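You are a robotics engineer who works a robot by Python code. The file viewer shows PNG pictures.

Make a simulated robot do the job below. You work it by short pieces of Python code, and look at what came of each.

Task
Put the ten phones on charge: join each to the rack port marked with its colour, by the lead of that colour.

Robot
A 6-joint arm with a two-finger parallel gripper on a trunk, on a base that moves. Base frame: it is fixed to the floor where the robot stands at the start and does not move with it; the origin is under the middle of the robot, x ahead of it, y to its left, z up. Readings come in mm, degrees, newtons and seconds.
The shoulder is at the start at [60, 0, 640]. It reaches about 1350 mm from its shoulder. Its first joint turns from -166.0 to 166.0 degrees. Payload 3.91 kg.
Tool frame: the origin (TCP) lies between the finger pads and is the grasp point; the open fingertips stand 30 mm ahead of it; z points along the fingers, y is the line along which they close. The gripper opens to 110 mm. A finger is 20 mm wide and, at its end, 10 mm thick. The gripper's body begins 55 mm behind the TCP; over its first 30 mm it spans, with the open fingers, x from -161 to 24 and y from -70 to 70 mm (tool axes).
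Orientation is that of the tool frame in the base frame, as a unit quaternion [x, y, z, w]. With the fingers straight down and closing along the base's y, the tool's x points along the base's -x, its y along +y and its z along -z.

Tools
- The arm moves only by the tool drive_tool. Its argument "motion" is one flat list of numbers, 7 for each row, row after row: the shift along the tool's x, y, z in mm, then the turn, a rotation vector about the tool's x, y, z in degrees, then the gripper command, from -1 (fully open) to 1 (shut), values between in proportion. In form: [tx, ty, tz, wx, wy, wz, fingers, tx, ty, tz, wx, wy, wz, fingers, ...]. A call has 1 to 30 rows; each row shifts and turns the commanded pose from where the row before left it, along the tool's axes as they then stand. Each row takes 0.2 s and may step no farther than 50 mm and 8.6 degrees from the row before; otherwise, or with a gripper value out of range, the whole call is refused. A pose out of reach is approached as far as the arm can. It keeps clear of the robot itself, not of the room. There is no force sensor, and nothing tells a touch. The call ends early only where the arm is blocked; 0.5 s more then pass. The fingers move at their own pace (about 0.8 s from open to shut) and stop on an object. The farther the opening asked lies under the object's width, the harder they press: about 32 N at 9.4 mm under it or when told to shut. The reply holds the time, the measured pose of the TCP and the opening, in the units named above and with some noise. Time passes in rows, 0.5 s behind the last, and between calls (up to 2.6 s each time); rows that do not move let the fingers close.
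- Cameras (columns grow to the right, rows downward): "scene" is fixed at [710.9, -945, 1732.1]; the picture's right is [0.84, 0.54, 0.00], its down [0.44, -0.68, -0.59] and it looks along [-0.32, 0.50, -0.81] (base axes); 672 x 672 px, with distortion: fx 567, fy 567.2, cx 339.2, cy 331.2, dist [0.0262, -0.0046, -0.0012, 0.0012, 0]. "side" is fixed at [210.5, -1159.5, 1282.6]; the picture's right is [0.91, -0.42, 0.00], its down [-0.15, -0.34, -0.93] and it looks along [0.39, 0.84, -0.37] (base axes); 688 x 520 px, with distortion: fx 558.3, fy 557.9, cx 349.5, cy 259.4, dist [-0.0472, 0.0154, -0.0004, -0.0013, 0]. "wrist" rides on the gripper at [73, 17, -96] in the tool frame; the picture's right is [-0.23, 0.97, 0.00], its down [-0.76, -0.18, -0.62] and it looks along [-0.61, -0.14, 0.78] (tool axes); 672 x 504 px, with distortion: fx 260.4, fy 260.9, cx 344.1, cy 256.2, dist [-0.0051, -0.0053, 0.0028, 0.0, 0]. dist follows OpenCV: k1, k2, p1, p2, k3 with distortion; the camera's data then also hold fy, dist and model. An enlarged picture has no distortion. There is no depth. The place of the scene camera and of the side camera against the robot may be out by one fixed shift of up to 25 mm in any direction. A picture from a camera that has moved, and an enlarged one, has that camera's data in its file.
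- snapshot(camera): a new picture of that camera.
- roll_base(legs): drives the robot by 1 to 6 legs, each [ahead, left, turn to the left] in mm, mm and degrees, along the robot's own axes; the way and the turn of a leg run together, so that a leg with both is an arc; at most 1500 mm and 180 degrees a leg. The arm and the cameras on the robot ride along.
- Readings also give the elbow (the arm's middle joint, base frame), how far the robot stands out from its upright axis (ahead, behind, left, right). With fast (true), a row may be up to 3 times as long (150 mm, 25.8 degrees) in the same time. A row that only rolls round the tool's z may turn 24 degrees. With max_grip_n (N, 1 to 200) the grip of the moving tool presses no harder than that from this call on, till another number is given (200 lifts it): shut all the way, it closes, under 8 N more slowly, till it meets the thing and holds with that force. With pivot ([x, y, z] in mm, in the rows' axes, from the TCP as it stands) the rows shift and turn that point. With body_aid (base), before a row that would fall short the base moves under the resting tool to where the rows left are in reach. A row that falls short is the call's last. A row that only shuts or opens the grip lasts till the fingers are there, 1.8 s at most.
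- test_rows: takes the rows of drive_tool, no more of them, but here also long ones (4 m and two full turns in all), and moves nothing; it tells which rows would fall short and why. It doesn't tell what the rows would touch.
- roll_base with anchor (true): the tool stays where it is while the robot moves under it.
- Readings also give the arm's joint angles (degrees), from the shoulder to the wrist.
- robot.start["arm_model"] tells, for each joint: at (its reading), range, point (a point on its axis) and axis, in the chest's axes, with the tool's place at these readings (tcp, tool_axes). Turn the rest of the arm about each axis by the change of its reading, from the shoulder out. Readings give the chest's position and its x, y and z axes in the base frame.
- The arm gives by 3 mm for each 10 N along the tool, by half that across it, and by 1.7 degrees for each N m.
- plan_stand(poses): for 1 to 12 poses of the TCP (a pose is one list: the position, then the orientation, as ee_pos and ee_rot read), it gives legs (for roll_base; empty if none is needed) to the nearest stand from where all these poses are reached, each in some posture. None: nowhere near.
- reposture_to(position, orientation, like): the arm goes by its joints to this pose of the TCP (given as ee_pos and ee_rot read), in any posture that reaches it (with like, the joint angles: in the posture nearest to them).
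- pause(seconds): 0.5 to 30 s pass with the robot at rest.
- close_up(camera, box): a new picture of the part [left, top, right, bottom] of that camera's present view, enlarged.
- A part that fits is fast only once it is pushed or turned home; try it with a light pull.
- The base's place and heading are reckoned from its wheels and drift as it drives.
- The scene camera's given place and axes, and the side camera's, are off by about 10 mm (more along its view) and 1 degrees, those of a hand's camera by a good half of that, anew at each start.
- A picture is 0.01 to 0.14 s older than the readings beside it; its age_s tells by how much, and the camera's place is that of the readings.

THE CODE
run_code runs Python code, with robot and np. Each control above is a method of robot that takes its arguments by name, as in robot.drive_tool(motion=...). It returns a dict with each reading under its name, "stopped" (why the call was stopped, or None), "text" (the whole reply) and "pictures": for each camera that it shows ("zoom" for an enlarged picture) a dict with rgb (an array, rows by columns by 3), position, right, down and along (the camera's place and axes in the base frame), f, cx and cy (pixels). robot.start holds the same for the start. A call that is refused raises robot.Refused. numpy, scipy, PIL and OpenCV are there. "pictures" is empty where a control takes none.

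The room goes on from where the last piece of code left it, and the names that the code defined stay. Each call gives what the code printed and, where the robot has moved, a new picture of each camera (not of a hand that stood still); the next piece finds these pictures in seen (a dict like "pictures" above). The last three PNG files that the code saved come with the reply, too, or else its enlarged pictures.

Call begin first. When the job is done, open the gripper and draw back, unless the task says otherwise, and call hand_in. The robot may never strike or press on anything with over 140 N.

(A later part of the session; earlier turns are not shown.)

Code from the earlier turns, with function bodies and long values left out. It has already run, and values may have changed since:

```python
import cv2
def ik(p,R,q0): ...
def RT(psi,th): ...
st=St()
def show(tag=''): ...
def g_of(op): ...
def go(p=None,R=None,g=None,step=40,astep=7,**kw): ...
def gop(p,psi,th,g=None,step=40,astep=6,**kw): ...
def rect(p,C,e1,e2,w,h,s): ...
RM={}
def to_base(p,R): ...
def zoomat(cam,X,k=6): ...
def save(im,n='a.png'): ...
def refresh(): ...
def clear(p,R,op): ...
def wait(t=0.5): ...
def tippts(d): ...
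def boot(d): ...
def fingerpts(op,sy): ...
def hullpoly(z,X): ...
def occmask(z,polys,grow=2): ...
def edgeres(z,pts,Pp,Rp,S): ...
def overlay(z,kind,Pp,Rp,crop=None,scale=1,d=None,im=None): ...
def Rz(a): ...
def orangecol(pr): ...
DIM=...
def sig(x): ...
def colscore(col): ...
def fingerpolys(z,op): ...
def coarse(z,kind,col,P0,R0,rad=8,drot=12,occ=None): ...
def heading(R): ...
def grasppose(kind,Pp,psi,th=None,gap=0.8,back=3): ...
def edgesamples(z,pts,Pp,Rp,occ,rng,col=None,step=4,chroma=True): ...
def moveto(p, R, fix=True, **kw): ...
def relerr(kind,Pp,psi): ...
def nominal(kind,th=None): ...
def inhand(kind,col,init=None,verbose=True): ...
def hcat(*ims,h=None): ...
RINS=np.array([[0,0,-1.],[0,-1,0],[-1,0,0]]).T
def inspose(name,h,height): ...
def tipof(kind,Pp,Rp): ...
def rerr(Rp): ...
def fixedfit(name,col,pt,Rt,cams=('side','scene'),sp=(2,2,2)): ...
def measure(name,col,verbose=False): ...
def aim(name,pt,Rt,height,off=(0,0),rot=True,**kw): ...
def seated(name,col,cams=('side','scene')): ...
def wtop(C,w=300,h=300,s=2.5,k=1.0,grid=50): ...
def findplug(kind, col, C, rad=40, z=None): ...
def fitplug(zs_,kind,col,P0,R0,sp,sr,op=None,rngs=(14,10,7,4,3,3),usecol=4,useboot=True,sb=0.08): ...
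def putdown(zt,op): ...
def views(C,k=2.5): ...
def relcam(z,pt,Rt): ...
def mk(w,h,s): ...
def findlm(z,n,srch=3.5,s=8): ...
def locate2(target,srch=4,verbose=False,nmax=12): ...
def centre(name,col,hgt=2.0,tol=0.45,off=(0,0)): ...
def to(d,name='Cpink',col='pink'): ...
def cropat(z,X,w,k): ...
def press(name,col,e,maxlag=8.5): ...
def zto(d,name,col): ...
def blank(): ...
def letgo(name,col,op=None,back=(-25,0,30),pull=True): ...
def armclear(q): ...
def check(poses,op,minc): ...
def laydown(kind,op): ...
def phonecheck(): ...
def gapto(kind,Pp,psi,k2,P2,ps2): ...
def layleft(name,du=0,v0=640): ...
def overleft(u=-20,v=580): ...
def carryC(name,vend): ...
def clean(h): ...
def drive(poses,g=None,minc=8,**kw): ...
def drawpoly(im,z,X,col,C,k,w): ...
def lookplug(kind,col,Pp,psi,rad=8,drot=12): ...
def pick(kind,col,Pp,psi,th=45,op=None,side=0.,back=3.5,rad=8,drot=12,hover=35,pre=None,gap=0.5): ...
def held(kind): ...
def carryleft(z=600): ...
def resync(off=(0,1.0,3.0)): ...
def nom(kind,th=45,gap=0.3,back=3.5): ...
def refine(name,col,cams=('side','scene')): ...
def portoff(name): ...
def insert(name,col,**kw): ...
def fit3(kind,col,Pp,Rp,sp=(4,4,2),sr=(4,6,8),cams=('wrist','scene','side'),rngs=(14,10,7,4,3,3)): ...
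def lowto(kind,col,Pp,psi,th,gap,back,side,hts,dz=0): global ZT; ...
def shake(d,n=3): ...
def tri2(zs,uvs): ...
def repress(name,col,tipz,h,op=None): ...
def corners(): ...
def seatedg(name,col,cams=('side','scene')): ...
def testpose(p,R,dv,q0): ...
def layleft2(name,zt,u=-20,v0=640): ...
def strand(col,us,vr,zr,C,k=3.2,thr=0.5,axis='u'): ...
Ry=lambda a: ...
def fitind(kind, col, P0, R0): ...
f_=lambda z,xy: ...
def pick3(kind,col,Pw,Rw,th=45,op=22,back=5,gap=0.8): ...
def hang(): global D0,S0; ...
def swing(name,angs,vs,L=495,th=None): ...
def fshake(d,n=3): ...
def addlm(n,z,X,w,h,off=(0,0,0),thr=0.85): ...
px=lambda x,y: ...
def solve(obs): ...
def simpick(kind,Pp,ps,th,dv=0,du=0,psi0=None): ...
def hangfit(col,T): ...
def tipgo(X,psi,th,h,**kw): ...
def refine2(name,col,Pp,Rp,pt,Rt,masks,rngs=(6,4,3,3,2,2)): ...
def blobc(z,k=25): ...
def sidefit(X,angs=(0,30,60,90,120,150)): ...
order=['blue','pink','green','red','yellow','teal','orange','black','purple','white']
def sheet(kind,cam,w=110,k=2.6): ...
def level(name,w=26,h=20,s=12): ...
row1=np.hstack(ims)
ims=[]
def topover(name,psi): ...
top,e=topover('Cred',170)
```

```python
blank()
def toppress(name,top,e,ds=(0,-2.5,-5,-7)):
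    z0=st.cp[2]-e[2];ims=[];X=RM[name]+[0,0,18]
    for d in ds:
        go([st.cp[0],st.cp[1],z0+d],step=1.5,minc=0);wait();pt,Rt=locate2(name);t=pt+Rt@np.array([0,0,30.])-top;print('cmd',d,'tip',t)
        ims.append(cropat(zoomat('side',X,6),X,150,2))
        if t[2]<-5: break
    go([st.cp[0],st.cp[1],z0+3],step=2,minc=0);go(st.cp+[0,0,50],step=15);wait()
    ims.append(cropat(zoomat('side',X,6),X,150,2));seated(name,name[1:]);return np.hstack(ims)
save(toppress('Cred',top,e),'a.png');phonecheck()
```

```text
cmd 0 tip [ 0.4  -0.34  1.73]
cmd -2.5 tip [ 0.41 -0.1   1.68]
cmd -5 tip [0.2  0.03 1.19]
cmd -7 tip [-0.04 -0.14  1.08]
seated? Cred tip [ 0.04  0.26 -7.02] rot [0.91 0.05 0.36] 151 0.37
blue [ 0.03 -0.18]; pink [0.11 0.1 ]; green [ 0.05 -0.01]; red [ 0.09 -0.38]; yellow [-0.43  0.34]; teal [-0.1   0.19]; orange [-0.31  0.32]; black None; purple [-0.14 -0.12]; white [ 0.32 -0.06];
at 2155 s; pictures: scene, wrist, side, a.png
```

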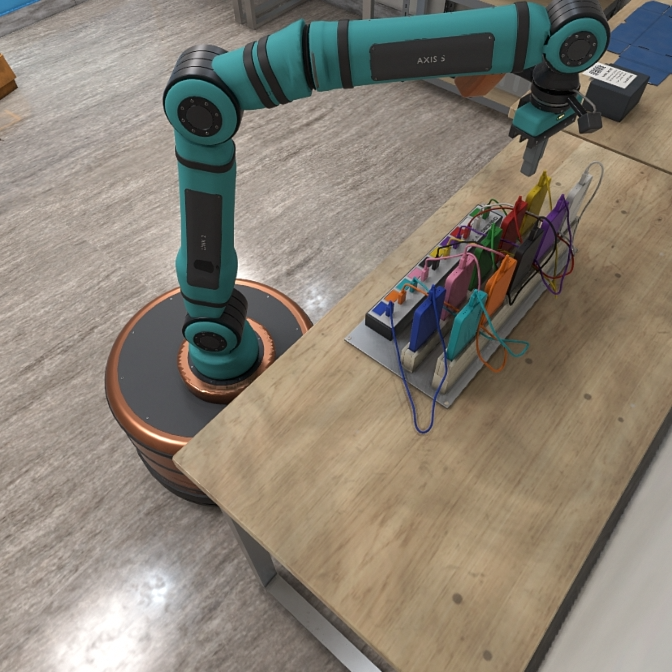

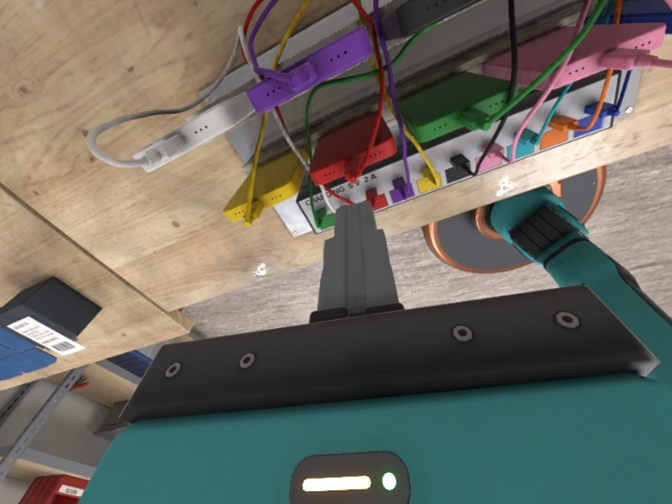

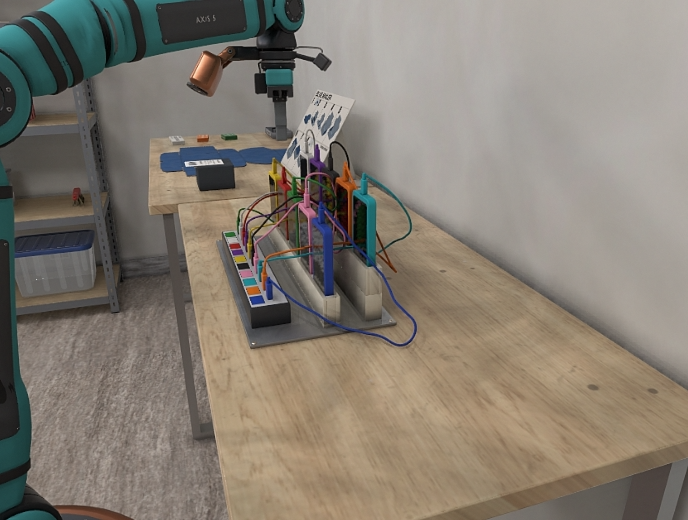

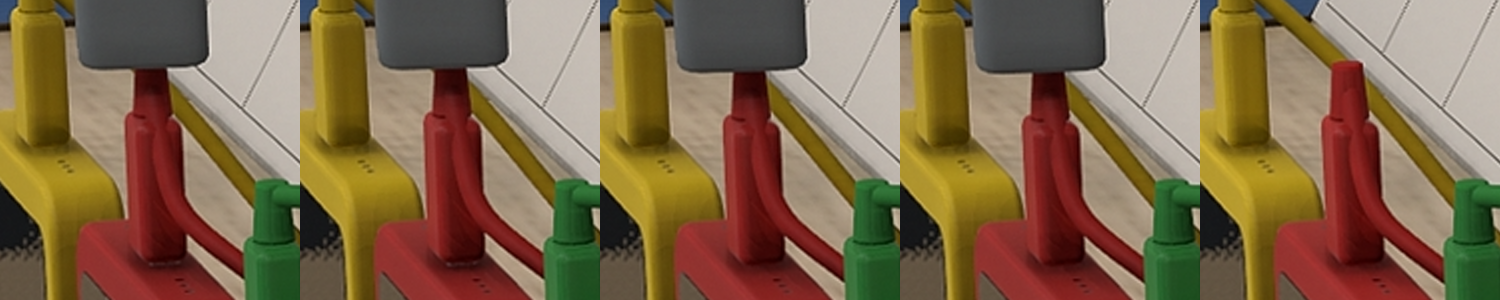

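```python
blank()
rows=[]
for c,psi in(('yellow',170),('orange',160),('teal',150),('blue',150)):
    n='C'+c;print('==',n)
    gop([st.cp[0],st.cp[1],290],st.psi,0);gop([RM[n][0],RM[n][1],290],psi,0)
    top,e=topover(n,psi)
    if np.abs(e[:2]).max()>1.5: print('off');break
    rows.append(toppress(n,top,e,ds=(0,-3,-6)))
save(np.vstack(rows),'a.png');phonecheck()
```

```text
== Cyellow
 tip above boot [ 1.13 -2.05  6.81]
  marks ['Dwhite-1', 'Dwhite1', 'Dgreen1', 'K4'] e [1.12 1.04 0.22 0.16] dp [ 2.28 -0.81  0.04] dr [-0.04 -0.    0.06]
 tip above boot [ 0.89 -0.14  3.73]
cmd 0 tip [ 0.96 -0.46  1.32]
  marks ['Dwhite-1', 'Dwhite1', 'Dgreen1', 'K4'] e [1.19 1.04 0.28 0.18] dp [ 1.27 -1.68  0.86] dr [-0.08 -0.    0.16]
cmd -3 tip [ 0.96 -0.1   1.24]
  marks ['Dwhite-1', 'Dwhite1', 'Dgreen1', 'K4'] e [1.08 1.12 0.17 0.23] dp [ 1.76 -1.01 -0.05] dr [0.11 0.02 0.01]
cmd -6 tip [ 1.03 -0.17  1.04]
seated? Cyellow tip [-0.51  0.04 -6.83] rot [-1.31  0.35  0.48] 139 0.33
== Corange
 tip above boot [ 3.28 -2.7   7.5 ]
 tip above boot [-0.75 -0.28  3.84]
cmd 0 tip [-0.85  0.3   1.79]
cmd -3 tip [-0.66 -0.15  1.49]
cmd -6 tip [-0.85 -0.31  1.44]
seated? Corange tip [-0.46  0.44 -6.58] rot [ 0.37  0.09 -0.9 ] 170 0.42
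== Cteal
  marks ['Dteal-1', 'Dteal1', 'K1', 'K3'] e [0.36 0.4  0.43 0.28] dp [ 2.77 -0.73 -0.01] dr [-0.1  -0.11  0.14]
 tip above boot [ 2.24 -2.01  7.98]
  marks ['Dteal-1', 'Dteal1', 'K1', 'K3'] e [0.44 0.51 0.41 0.1 ] dp [ 2.91 -1.12 -0.15] dr [ 0.06 -0.03  0.14]
 tip above boot [-0.18 -0.22  3.33]
  marks ['Dteal-1', 'Dteal1', 'K1', 'K3'] e [0.46 0.5  0.41 0.25] dp [ 1.68 -1.39  0.23] dr [-0.08 -0.09  0.07]
cmd 0 tip [-0.47  0.02  1.49]
  marks ['Dteal-1', 'Dteal1', 'K1', 'K3'] e [0.48 0.55 0.53 0.24] dp [ 1.21 -1.06  1.31] dr [-0.01 -0.1   0.09]
cmd -3 tip [-0.83 -0.05  1.35]
  marks ['Dteal-1', 'Dteal1', 'K1', 'K3'] e [0.51 0.56 0.57 0.26] dp [ 1.17 -1.04  1.33] dr [-0.01 -0.1   0.08]
cmd -6 tip [-1.06 -0.32  1.21]
seated? Cteal tip [-0.07  0.31 -6.76] rot [ 0.32 -0.54 -0.87] 179 0.31
== Cblue
 tip above boot [ 1.72 -1.9   7.71]
 tip above boot [ 0.22 -0.36  4.34]
cmd 0 tip [ 0.11 -0.61  1.86]
cmd -3 tip [-0.31 -0.39  1.64]
cmd -6 tip [-0.05 -0.64  1.49]
seated? Cblue tip [-0.2   0.02 -6.64] rot [-0.93 -0.08  0.22] 165 0.36
blue [-0.01 -0.18]; pink [0.11 0.1 ]; green [ 0.05 -0.01]; red [ 0.07 -0.39]; yellow [-0.42  0.33]; teal [-0.1   0.17]; orange [-0.3   0.31]; black None; purple [-0.14 -0.12]; white [ 0.32 -0.06];
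at 2209 s; pictures: scene, wrist, side, a.png
```

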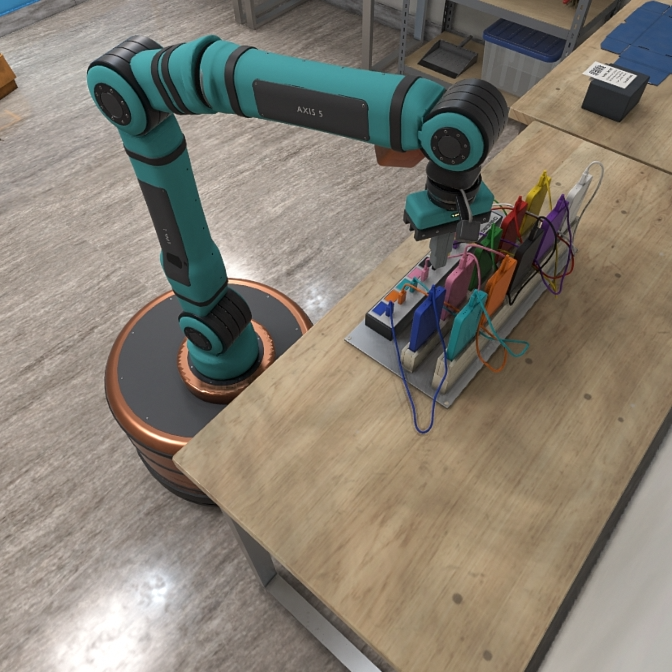

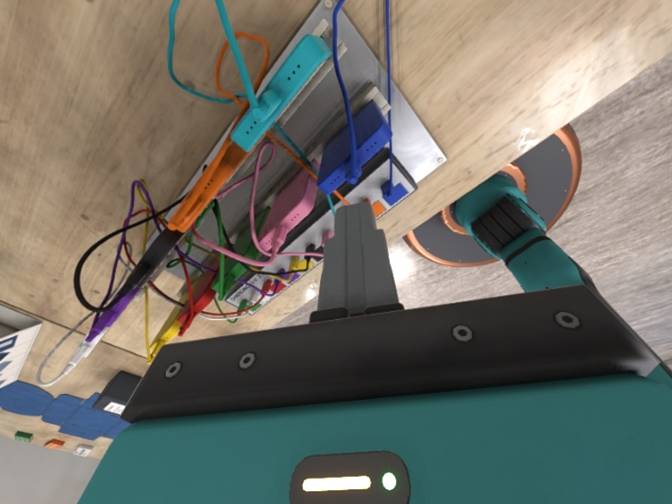

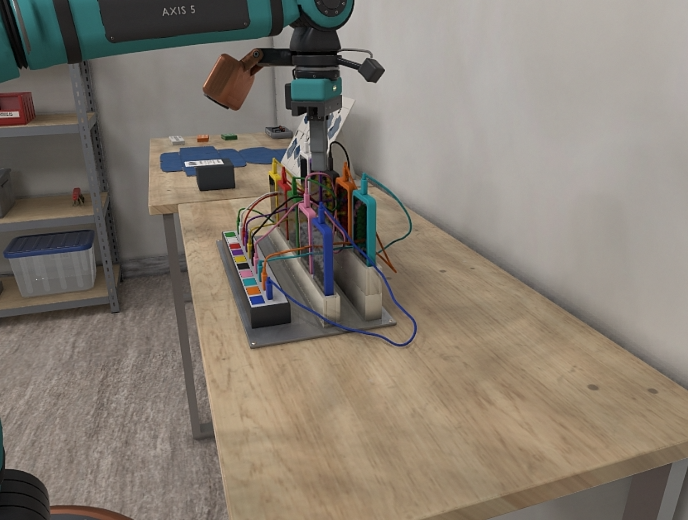

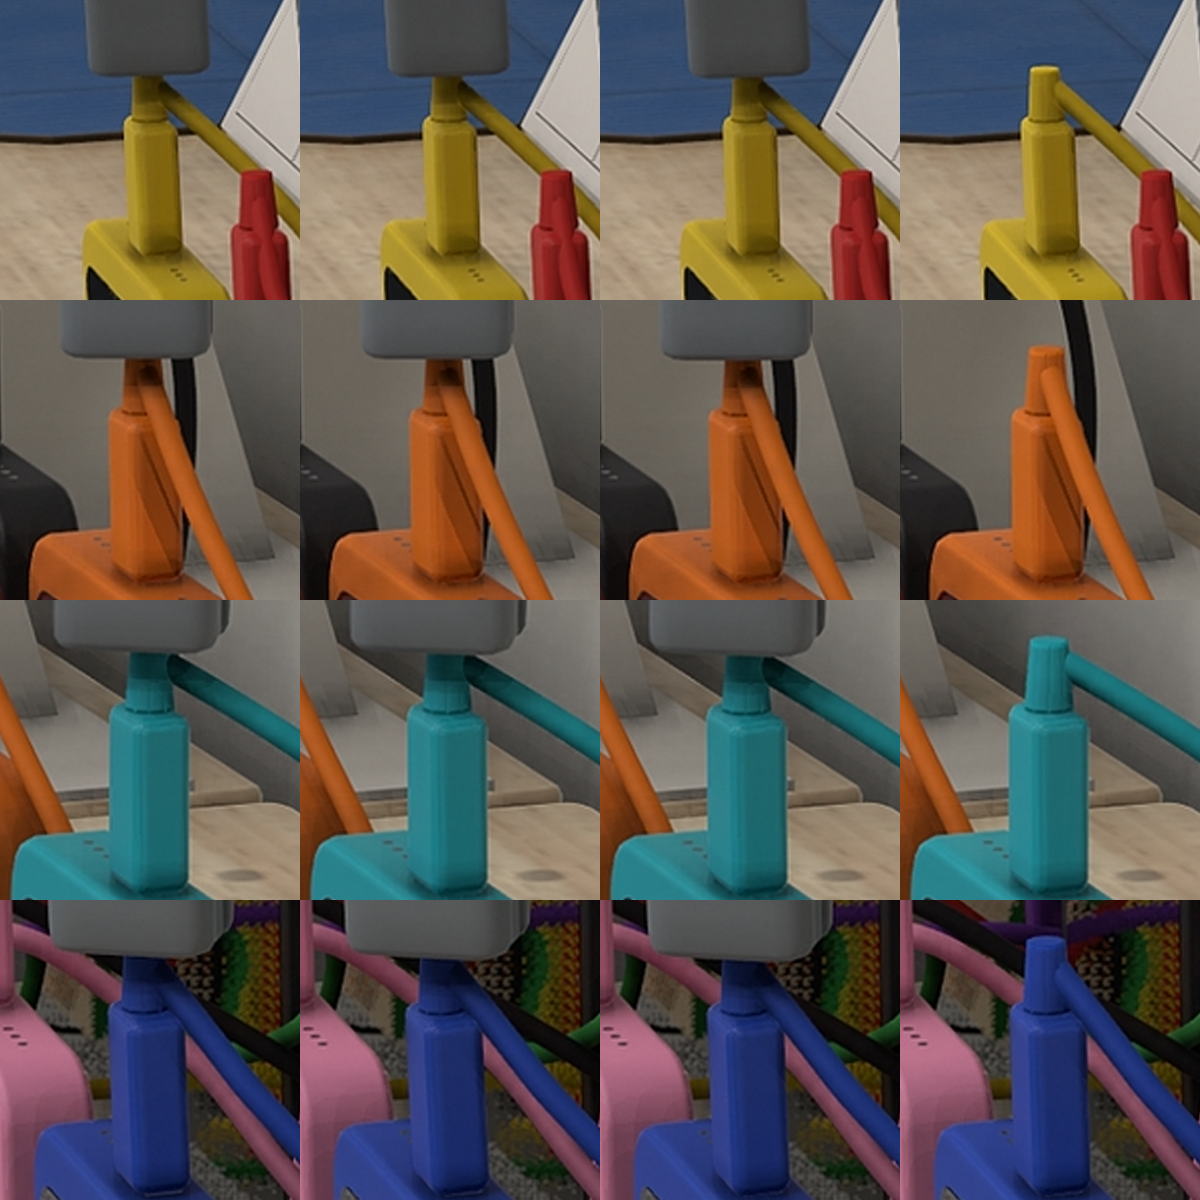

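```python
blank()
gop([20,-40,270],130,10,g=g_of(19));gop([-52,-80,190],90,45);ims=[]
for c in order[:5]:
    gop([-52,RM['C'+c][1]-25,119],90,45,step=20);wait();ims.append(level('C'+c,s=12))
save(np.hstack(ims),'a.png')
gop([-110,300,120],90,45,step=20)
orderA=['blue','orange','teal','pink','black','yellow','purple','red','white','green']
p=np.array([-112,300,2.]);print(clear(p,RT(90,45),19),clear(p+[0,-300,0],RT(90,45),19))
q,ok=ik(*to_base(p,RT(90,45)),st.q);print(q,ok,armclear(q));q,ok=ik(*to_base(p+[0,-300,0],RT(90,45)),q);print(q,ok,armclear(q))
```

```text
(np.float64(15.9157287525381), 'table', array([10. , -9.5, 30. ])) (np.float64(15.9157287525381), 'table', array([10. , -9.5, 30. ]))
[-33.47 -14.67   0.   129.37  50.43  45.17 -80.98] True (np.float64(105.87817133509336), 'strip')
[  12.96  -24.73    0.    136.51   45.74   79.45 -110.36] True (np.float64(129.13045545418532), 'table')
at 2225 s; pictures: scene, wrist, side, a.png
```

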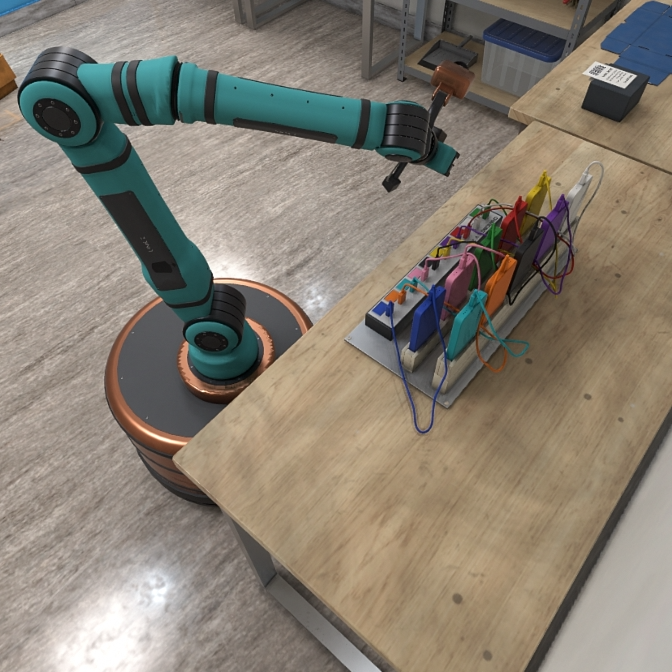

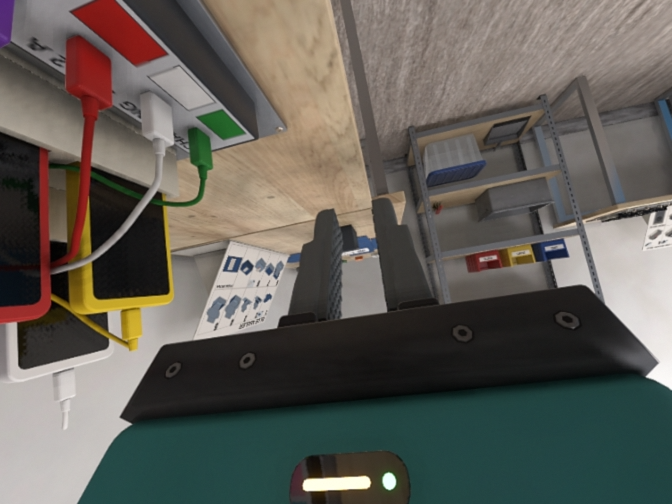

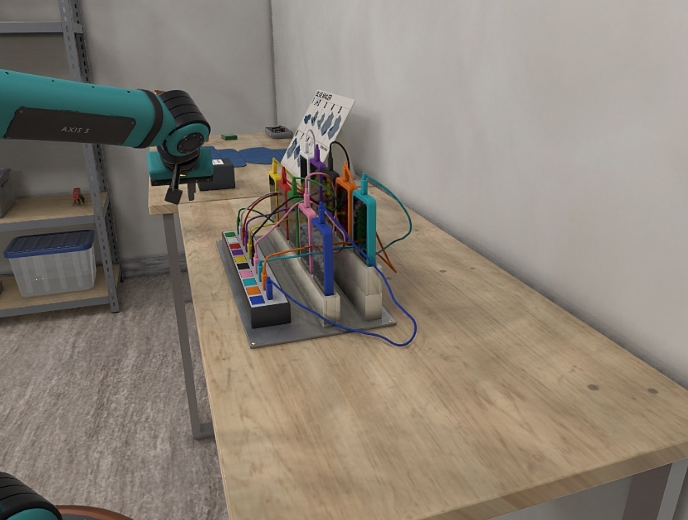

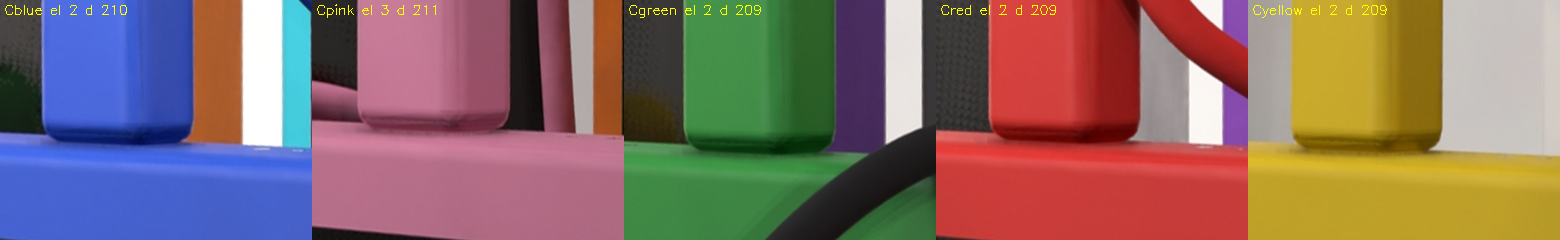

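```python
blank()
gop([-118,330,40],90,45,step=15);ims={}
for c in orderA[::-1]:
    gop([-118,RM['A'+c][1]-8,0],90,45,step=20);wait();ims[c]=level('A'+c,s=11)
save(np.vstack([np.hstack([ims[c] for c in orderA[:5]]),np.hstack([ims[c] for c in orderA[5:]])]),'a.png')
gop([-118,-8,150],90,45,step=20);wait()
```

```text
at 2244 s; pictures: scene, wrist, side, a.png
```

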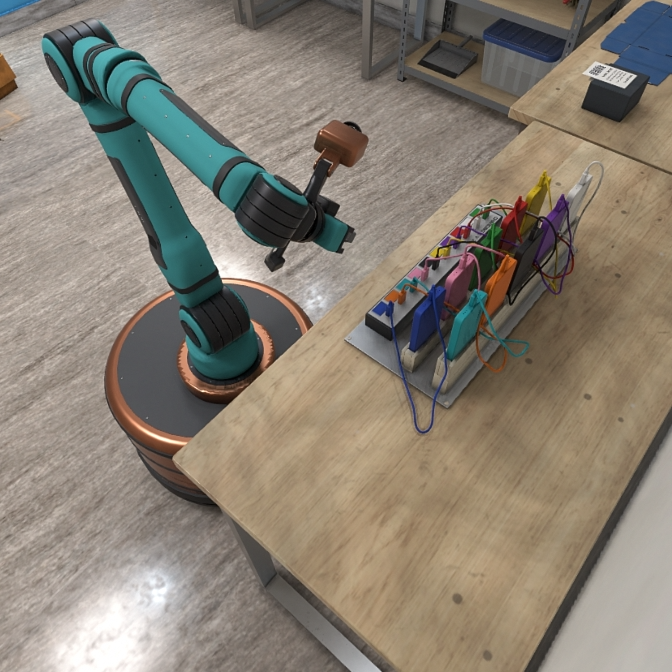

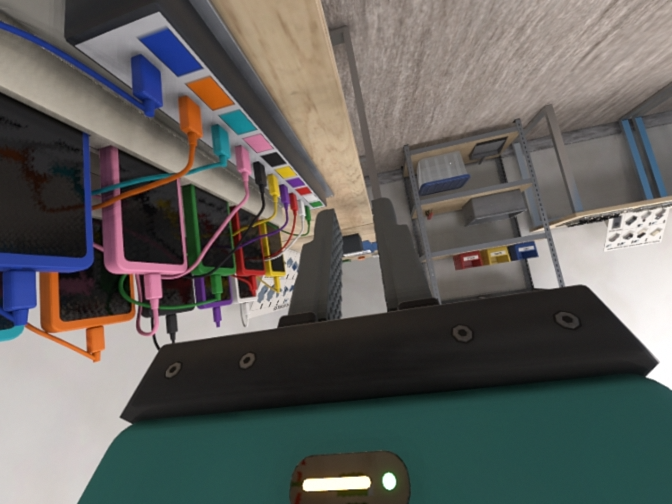

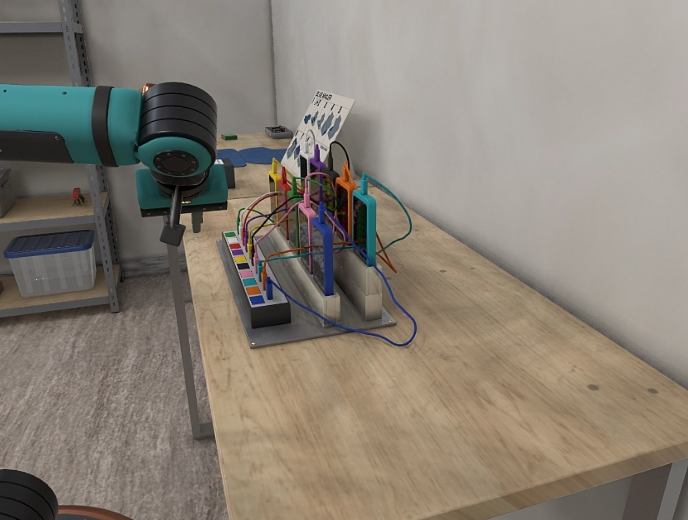

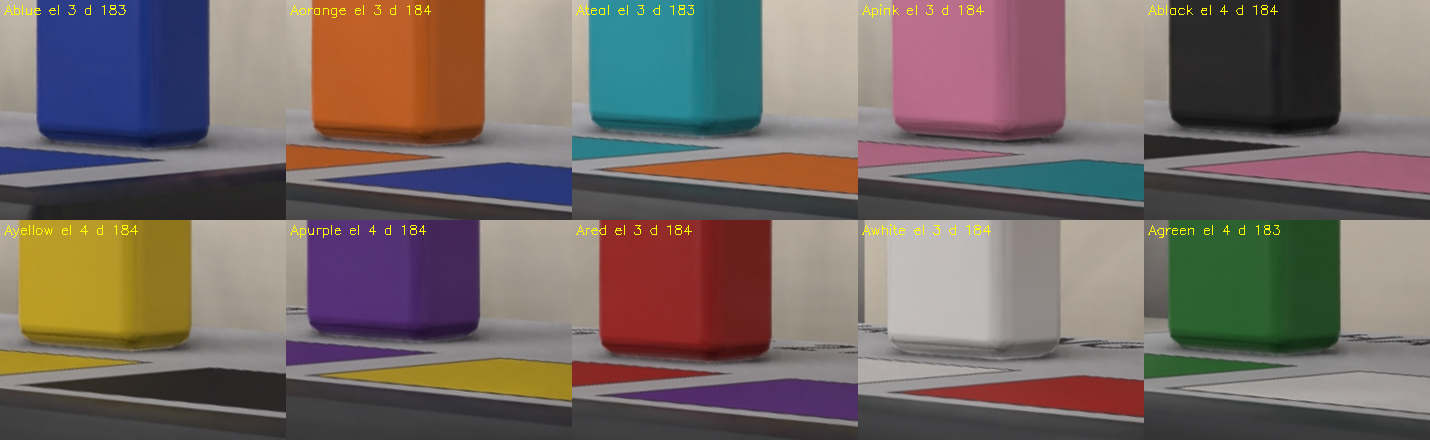

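```python
blank()
def repress2(name,col,tipz,h,op=None,ds=(-4,-7)):
    kind=name[0];op=op or DIM[kind]['W']+7
    st.h=st.h0=h
    p,R=inspose(name,h,tipz);go(p+[-14,0,12],R,g=g_of(op),step=10,minc=-18);wait()
    for k in range(2):
        pt,Rt=locate2(name);d=p+([-5,0,5] if k==0 else 0)-pt;print(' d',d);go(st.cp+d,step=4,minc=-18);wait()
    pt,Rt=locate2(name);d=p-pt;print(' left',d)
    if abs(d[1])>0.5: go(st.cp+[0,0.8*d[1],0],step=3,minc=-18);wait();pt,Rt=locate2(name);print(' left',p-pt)
    go(g=1.0,minc=-18);wait();print(' op',st.op)
    pt,Rt=locate2(name);d=DIM[kind];Pp=RM[name]+[0,0,tipz+d['L']/2+d['tl']]
    st.h=st.h0=(Rt.T@(Pp-pt),Rt.T@RINS);e=measure(name,col)[2];st.z0=st.cp[2]-e[2]
    for dd in ds: e=zto(tipz+dd,name,col)
    go([st.cp[0],st.cp[1],st.z0+e[2]-1.2],step=3,minc=-18)
    go(g=g_of(op),minc=-18);wait()
    go(st.cp+[-12,0,8],step=5,minc=-18);go(st.cp+[-25,0,30],step=15,minc=0);wait()
    return seated(name,col)
gop([-90,60,190],130,0,g=g_of(23));gop([-75,114,130],180,-45);
h=nom('A',45,0.8,6.5);p,R=inspose('Apink',h,-8.86);gop(p+[-40,0,30],180,-45,step=15);wait()
save(repress2('Apink','pink',-8.86,h),'a.png');show()
```

```text
d [ 9.31  0.77 -6.98]
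 d [ 4.21 -0.14 -4.51]
 left [ 0.33  0.37 -0.18]
 op 14.9
  wrist: tip [-0.    0.   -8.86] rot [-0.  0. -0.]
cmd -12.9  wrist: tip [ 0.05  0.04 -9.07] rot [ 0.22 -0.46  0.09]
cmd -15.9  wrist: tip [ 0.09  0.18 -9.29] rot [ 0.27 -0.98  0.12]
seated? Apink tip [ 0.17 -0.28 -9.22] rot [-0.36 -0.94  1.12] 133 0.22
 p [-61.06 114.66  70.36] ang [179.97 -44.8    0.32] op 23.1 q [ -39.5  -26.7    0.   130.2  -41.3   50.  -114.8] err [ 0.79  0.02 -1.52] stopped None
at 2263 s; pictures: scene, wrist, side, a.png
```

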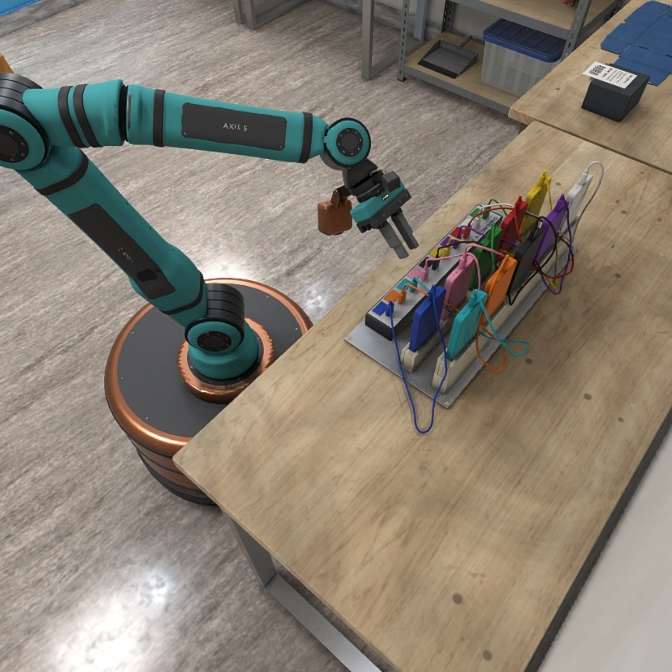

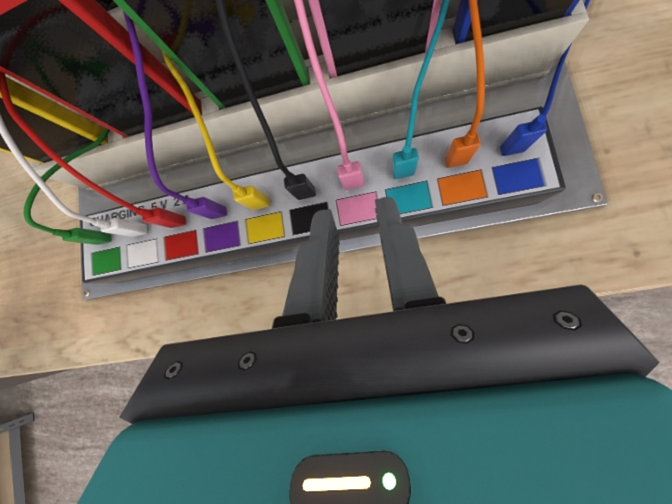

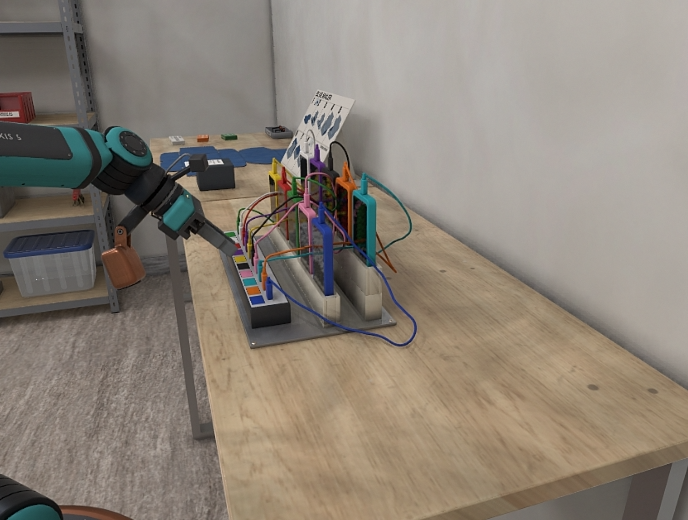

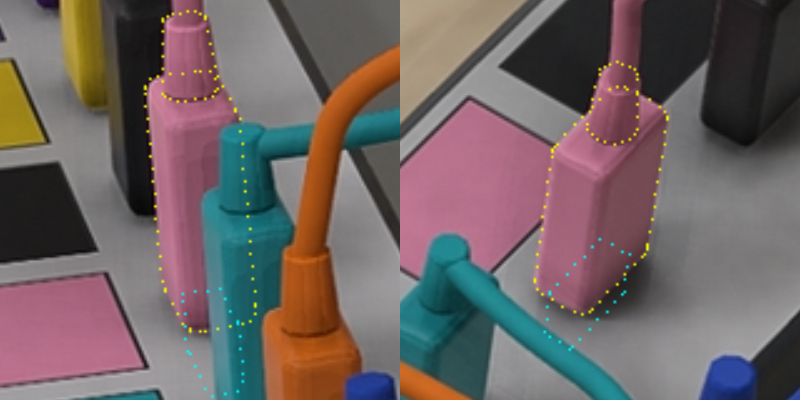

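```python
blank()
gop([-90,100,200],180,-45,step=15);gop([-110,-150,340],100,15,g=-1.0);wait(8);show()
for c in order:
    for kd in 'CA': seated(kd+c,c)
phonecheck()
save(views(np.array([90,150,70.]),2.4),'a.png')
```

```text
p [-109.03 -149.35  339.54] ang [99.88 14.97  0.29] op 109.9 q [  21.5  -20.3    0.    91.7   14.8  114.5 -109.7] err [ 0.97  0.65 -0.46] stopped None
seated? Cblue tip [-0.19  0.18 -6.69] rot [-0.68  0.    0.13] 164 0.41
seated? Ablue tip [ 0.07  0.13 -9.02] rot [ 0.92 -0.53  0.11] 188 0.18
seated? Cpink tip [ 0.12  0.07 -6.7 ] rot [ 0.07 -0.35  0.61] 157 0.28
seated? Apink tip [ 0.23 -0.34 -9.23] rot [-0.43 -1.02  1.23] 134 0.24
seated? Cgreen tip [-0.06  0.17 -7.11] rot [ 0.3  -0.03 -0.28] 153 0.38
seated? Agreen tip [ 0.28 -0.21 -8.76] rot [ 0.24 -0.18  1.25] 138 0.26
seated? Cred tip [-0.    0.28 -7.  ] rot [0.97 0.07 0.47] 147 0.41
seated? Ared tip [ 0.25  0.03 -9.1 ] rot [-0.3   0.12  1.22] 141 0.27
seated? Cyellow tip [-0.62 -0.36 -6.79] rot [-1.95  0.47  0.69] 142 0.38
seated? Ayellow tip [ 0.23 -0.1  -9.03] rot [-0.76 -0.45  1.78] 152 0.36
seated? Cteal tip [-0.03  0.51 -6.74] rot [ 0.7  -0.55 -0.81] 176 0.22
seated? Ateal tip [ 0.06  0.68 -9.1 ] rot [ 1.19 -0.71  0.64] 133 0.26
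seated? Corange tip [-0.51  0.13 -6.59] rot [-0.58  0.36 -0.43] 167 0.37
seated? Aorange tip [ 0.21  0.39 -9.12] rot [ 0.56 -0.56  0.65] 149 0.3
seated? Cblack tip [-0.16  0.4  -6.93] rot [0.18 0.21 0.29] 165 0.16
seated? Ablack tip [ 0.12 -0.21 -9.28] rot [-0.56 -0.15  0.69] 166 0.23
seated? Cpurple tip [-0.3   0.52 -6.88] rot [0.44 0.1  0.64] 161 0.33
seated? Apurple tip [ 0.18  0.22 -8.96] rot [ 0.57 -0.77  0.54] 130 0.36
seated? Cwhite tip [ 0.24  1.1  -6.67] rot [ 3.13  0.23 -0.08] 140 0.34
seated? Awhite tip [ 0.02  0.46 -9.31] rot [ 0.49  0.04 -0.22] 149 0.23
blue [-0.02 -0.18]; pink [0.11 0.1 ]; green [ 0.05 -0.01]; red [ 0.06 -0.39]; yellow [-0.42  0.33]; teal [-0.1   0.17]; orange [-0.29  0.32]; black None; purple [-0.14 -0.12]; white [ 0.32 -0.06];
at 2278 s; pictures: scene, wrist, side, a.png
```

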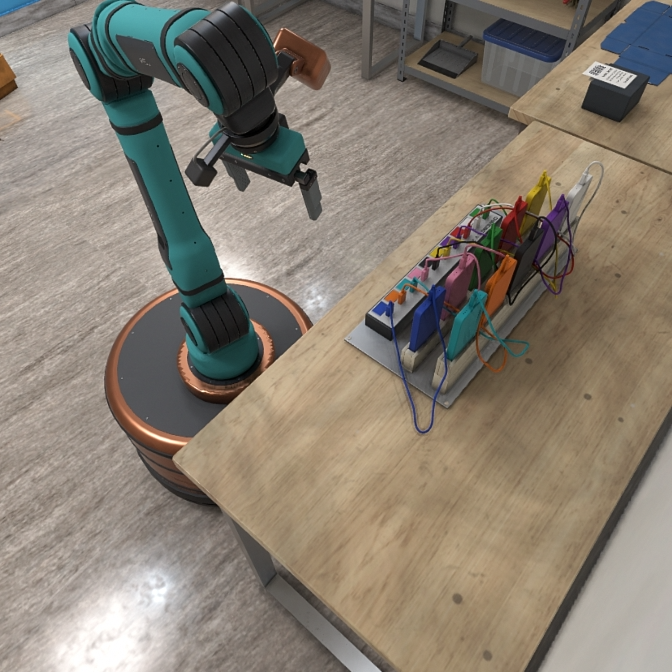

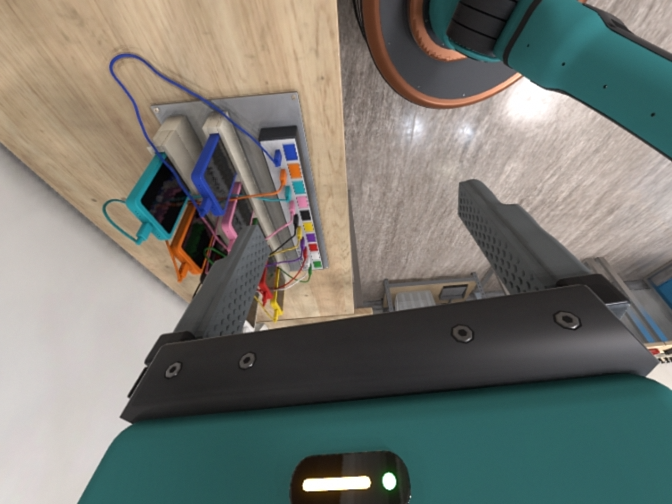

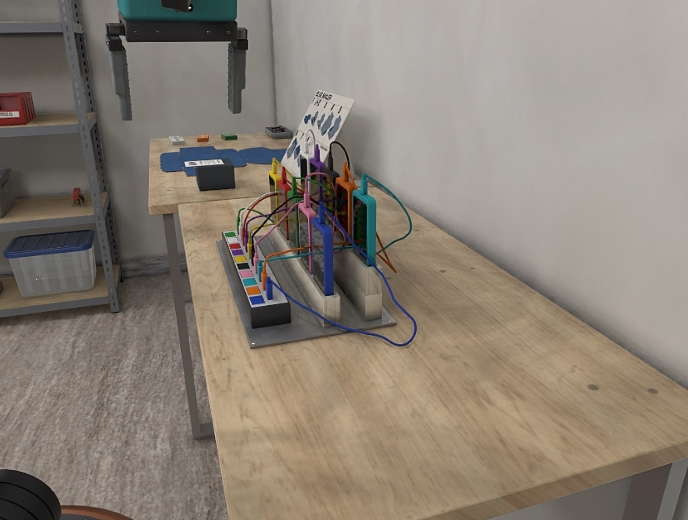

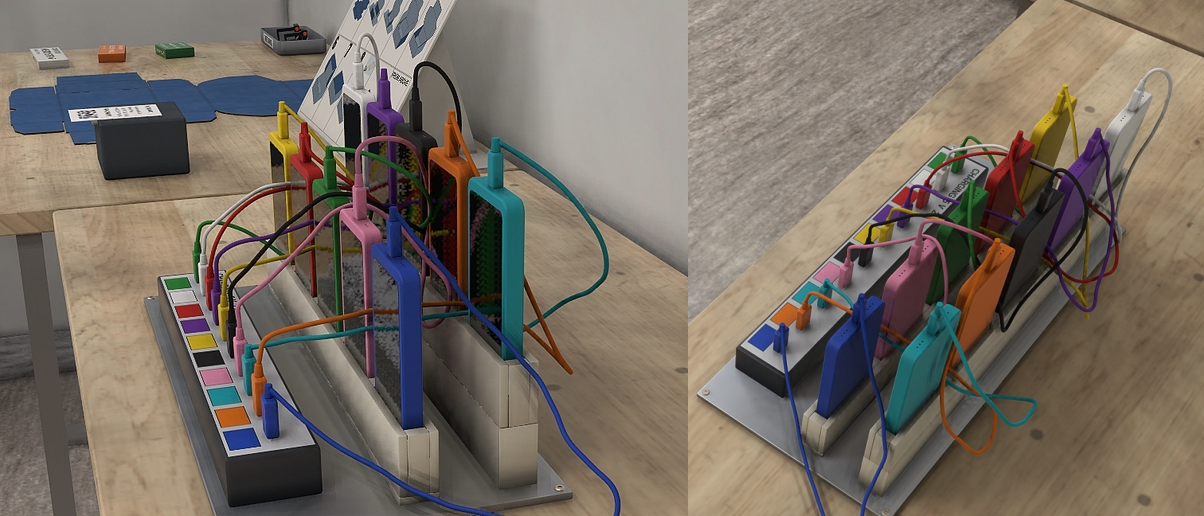

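Request:
hand_in()

```text
Handed in.
```

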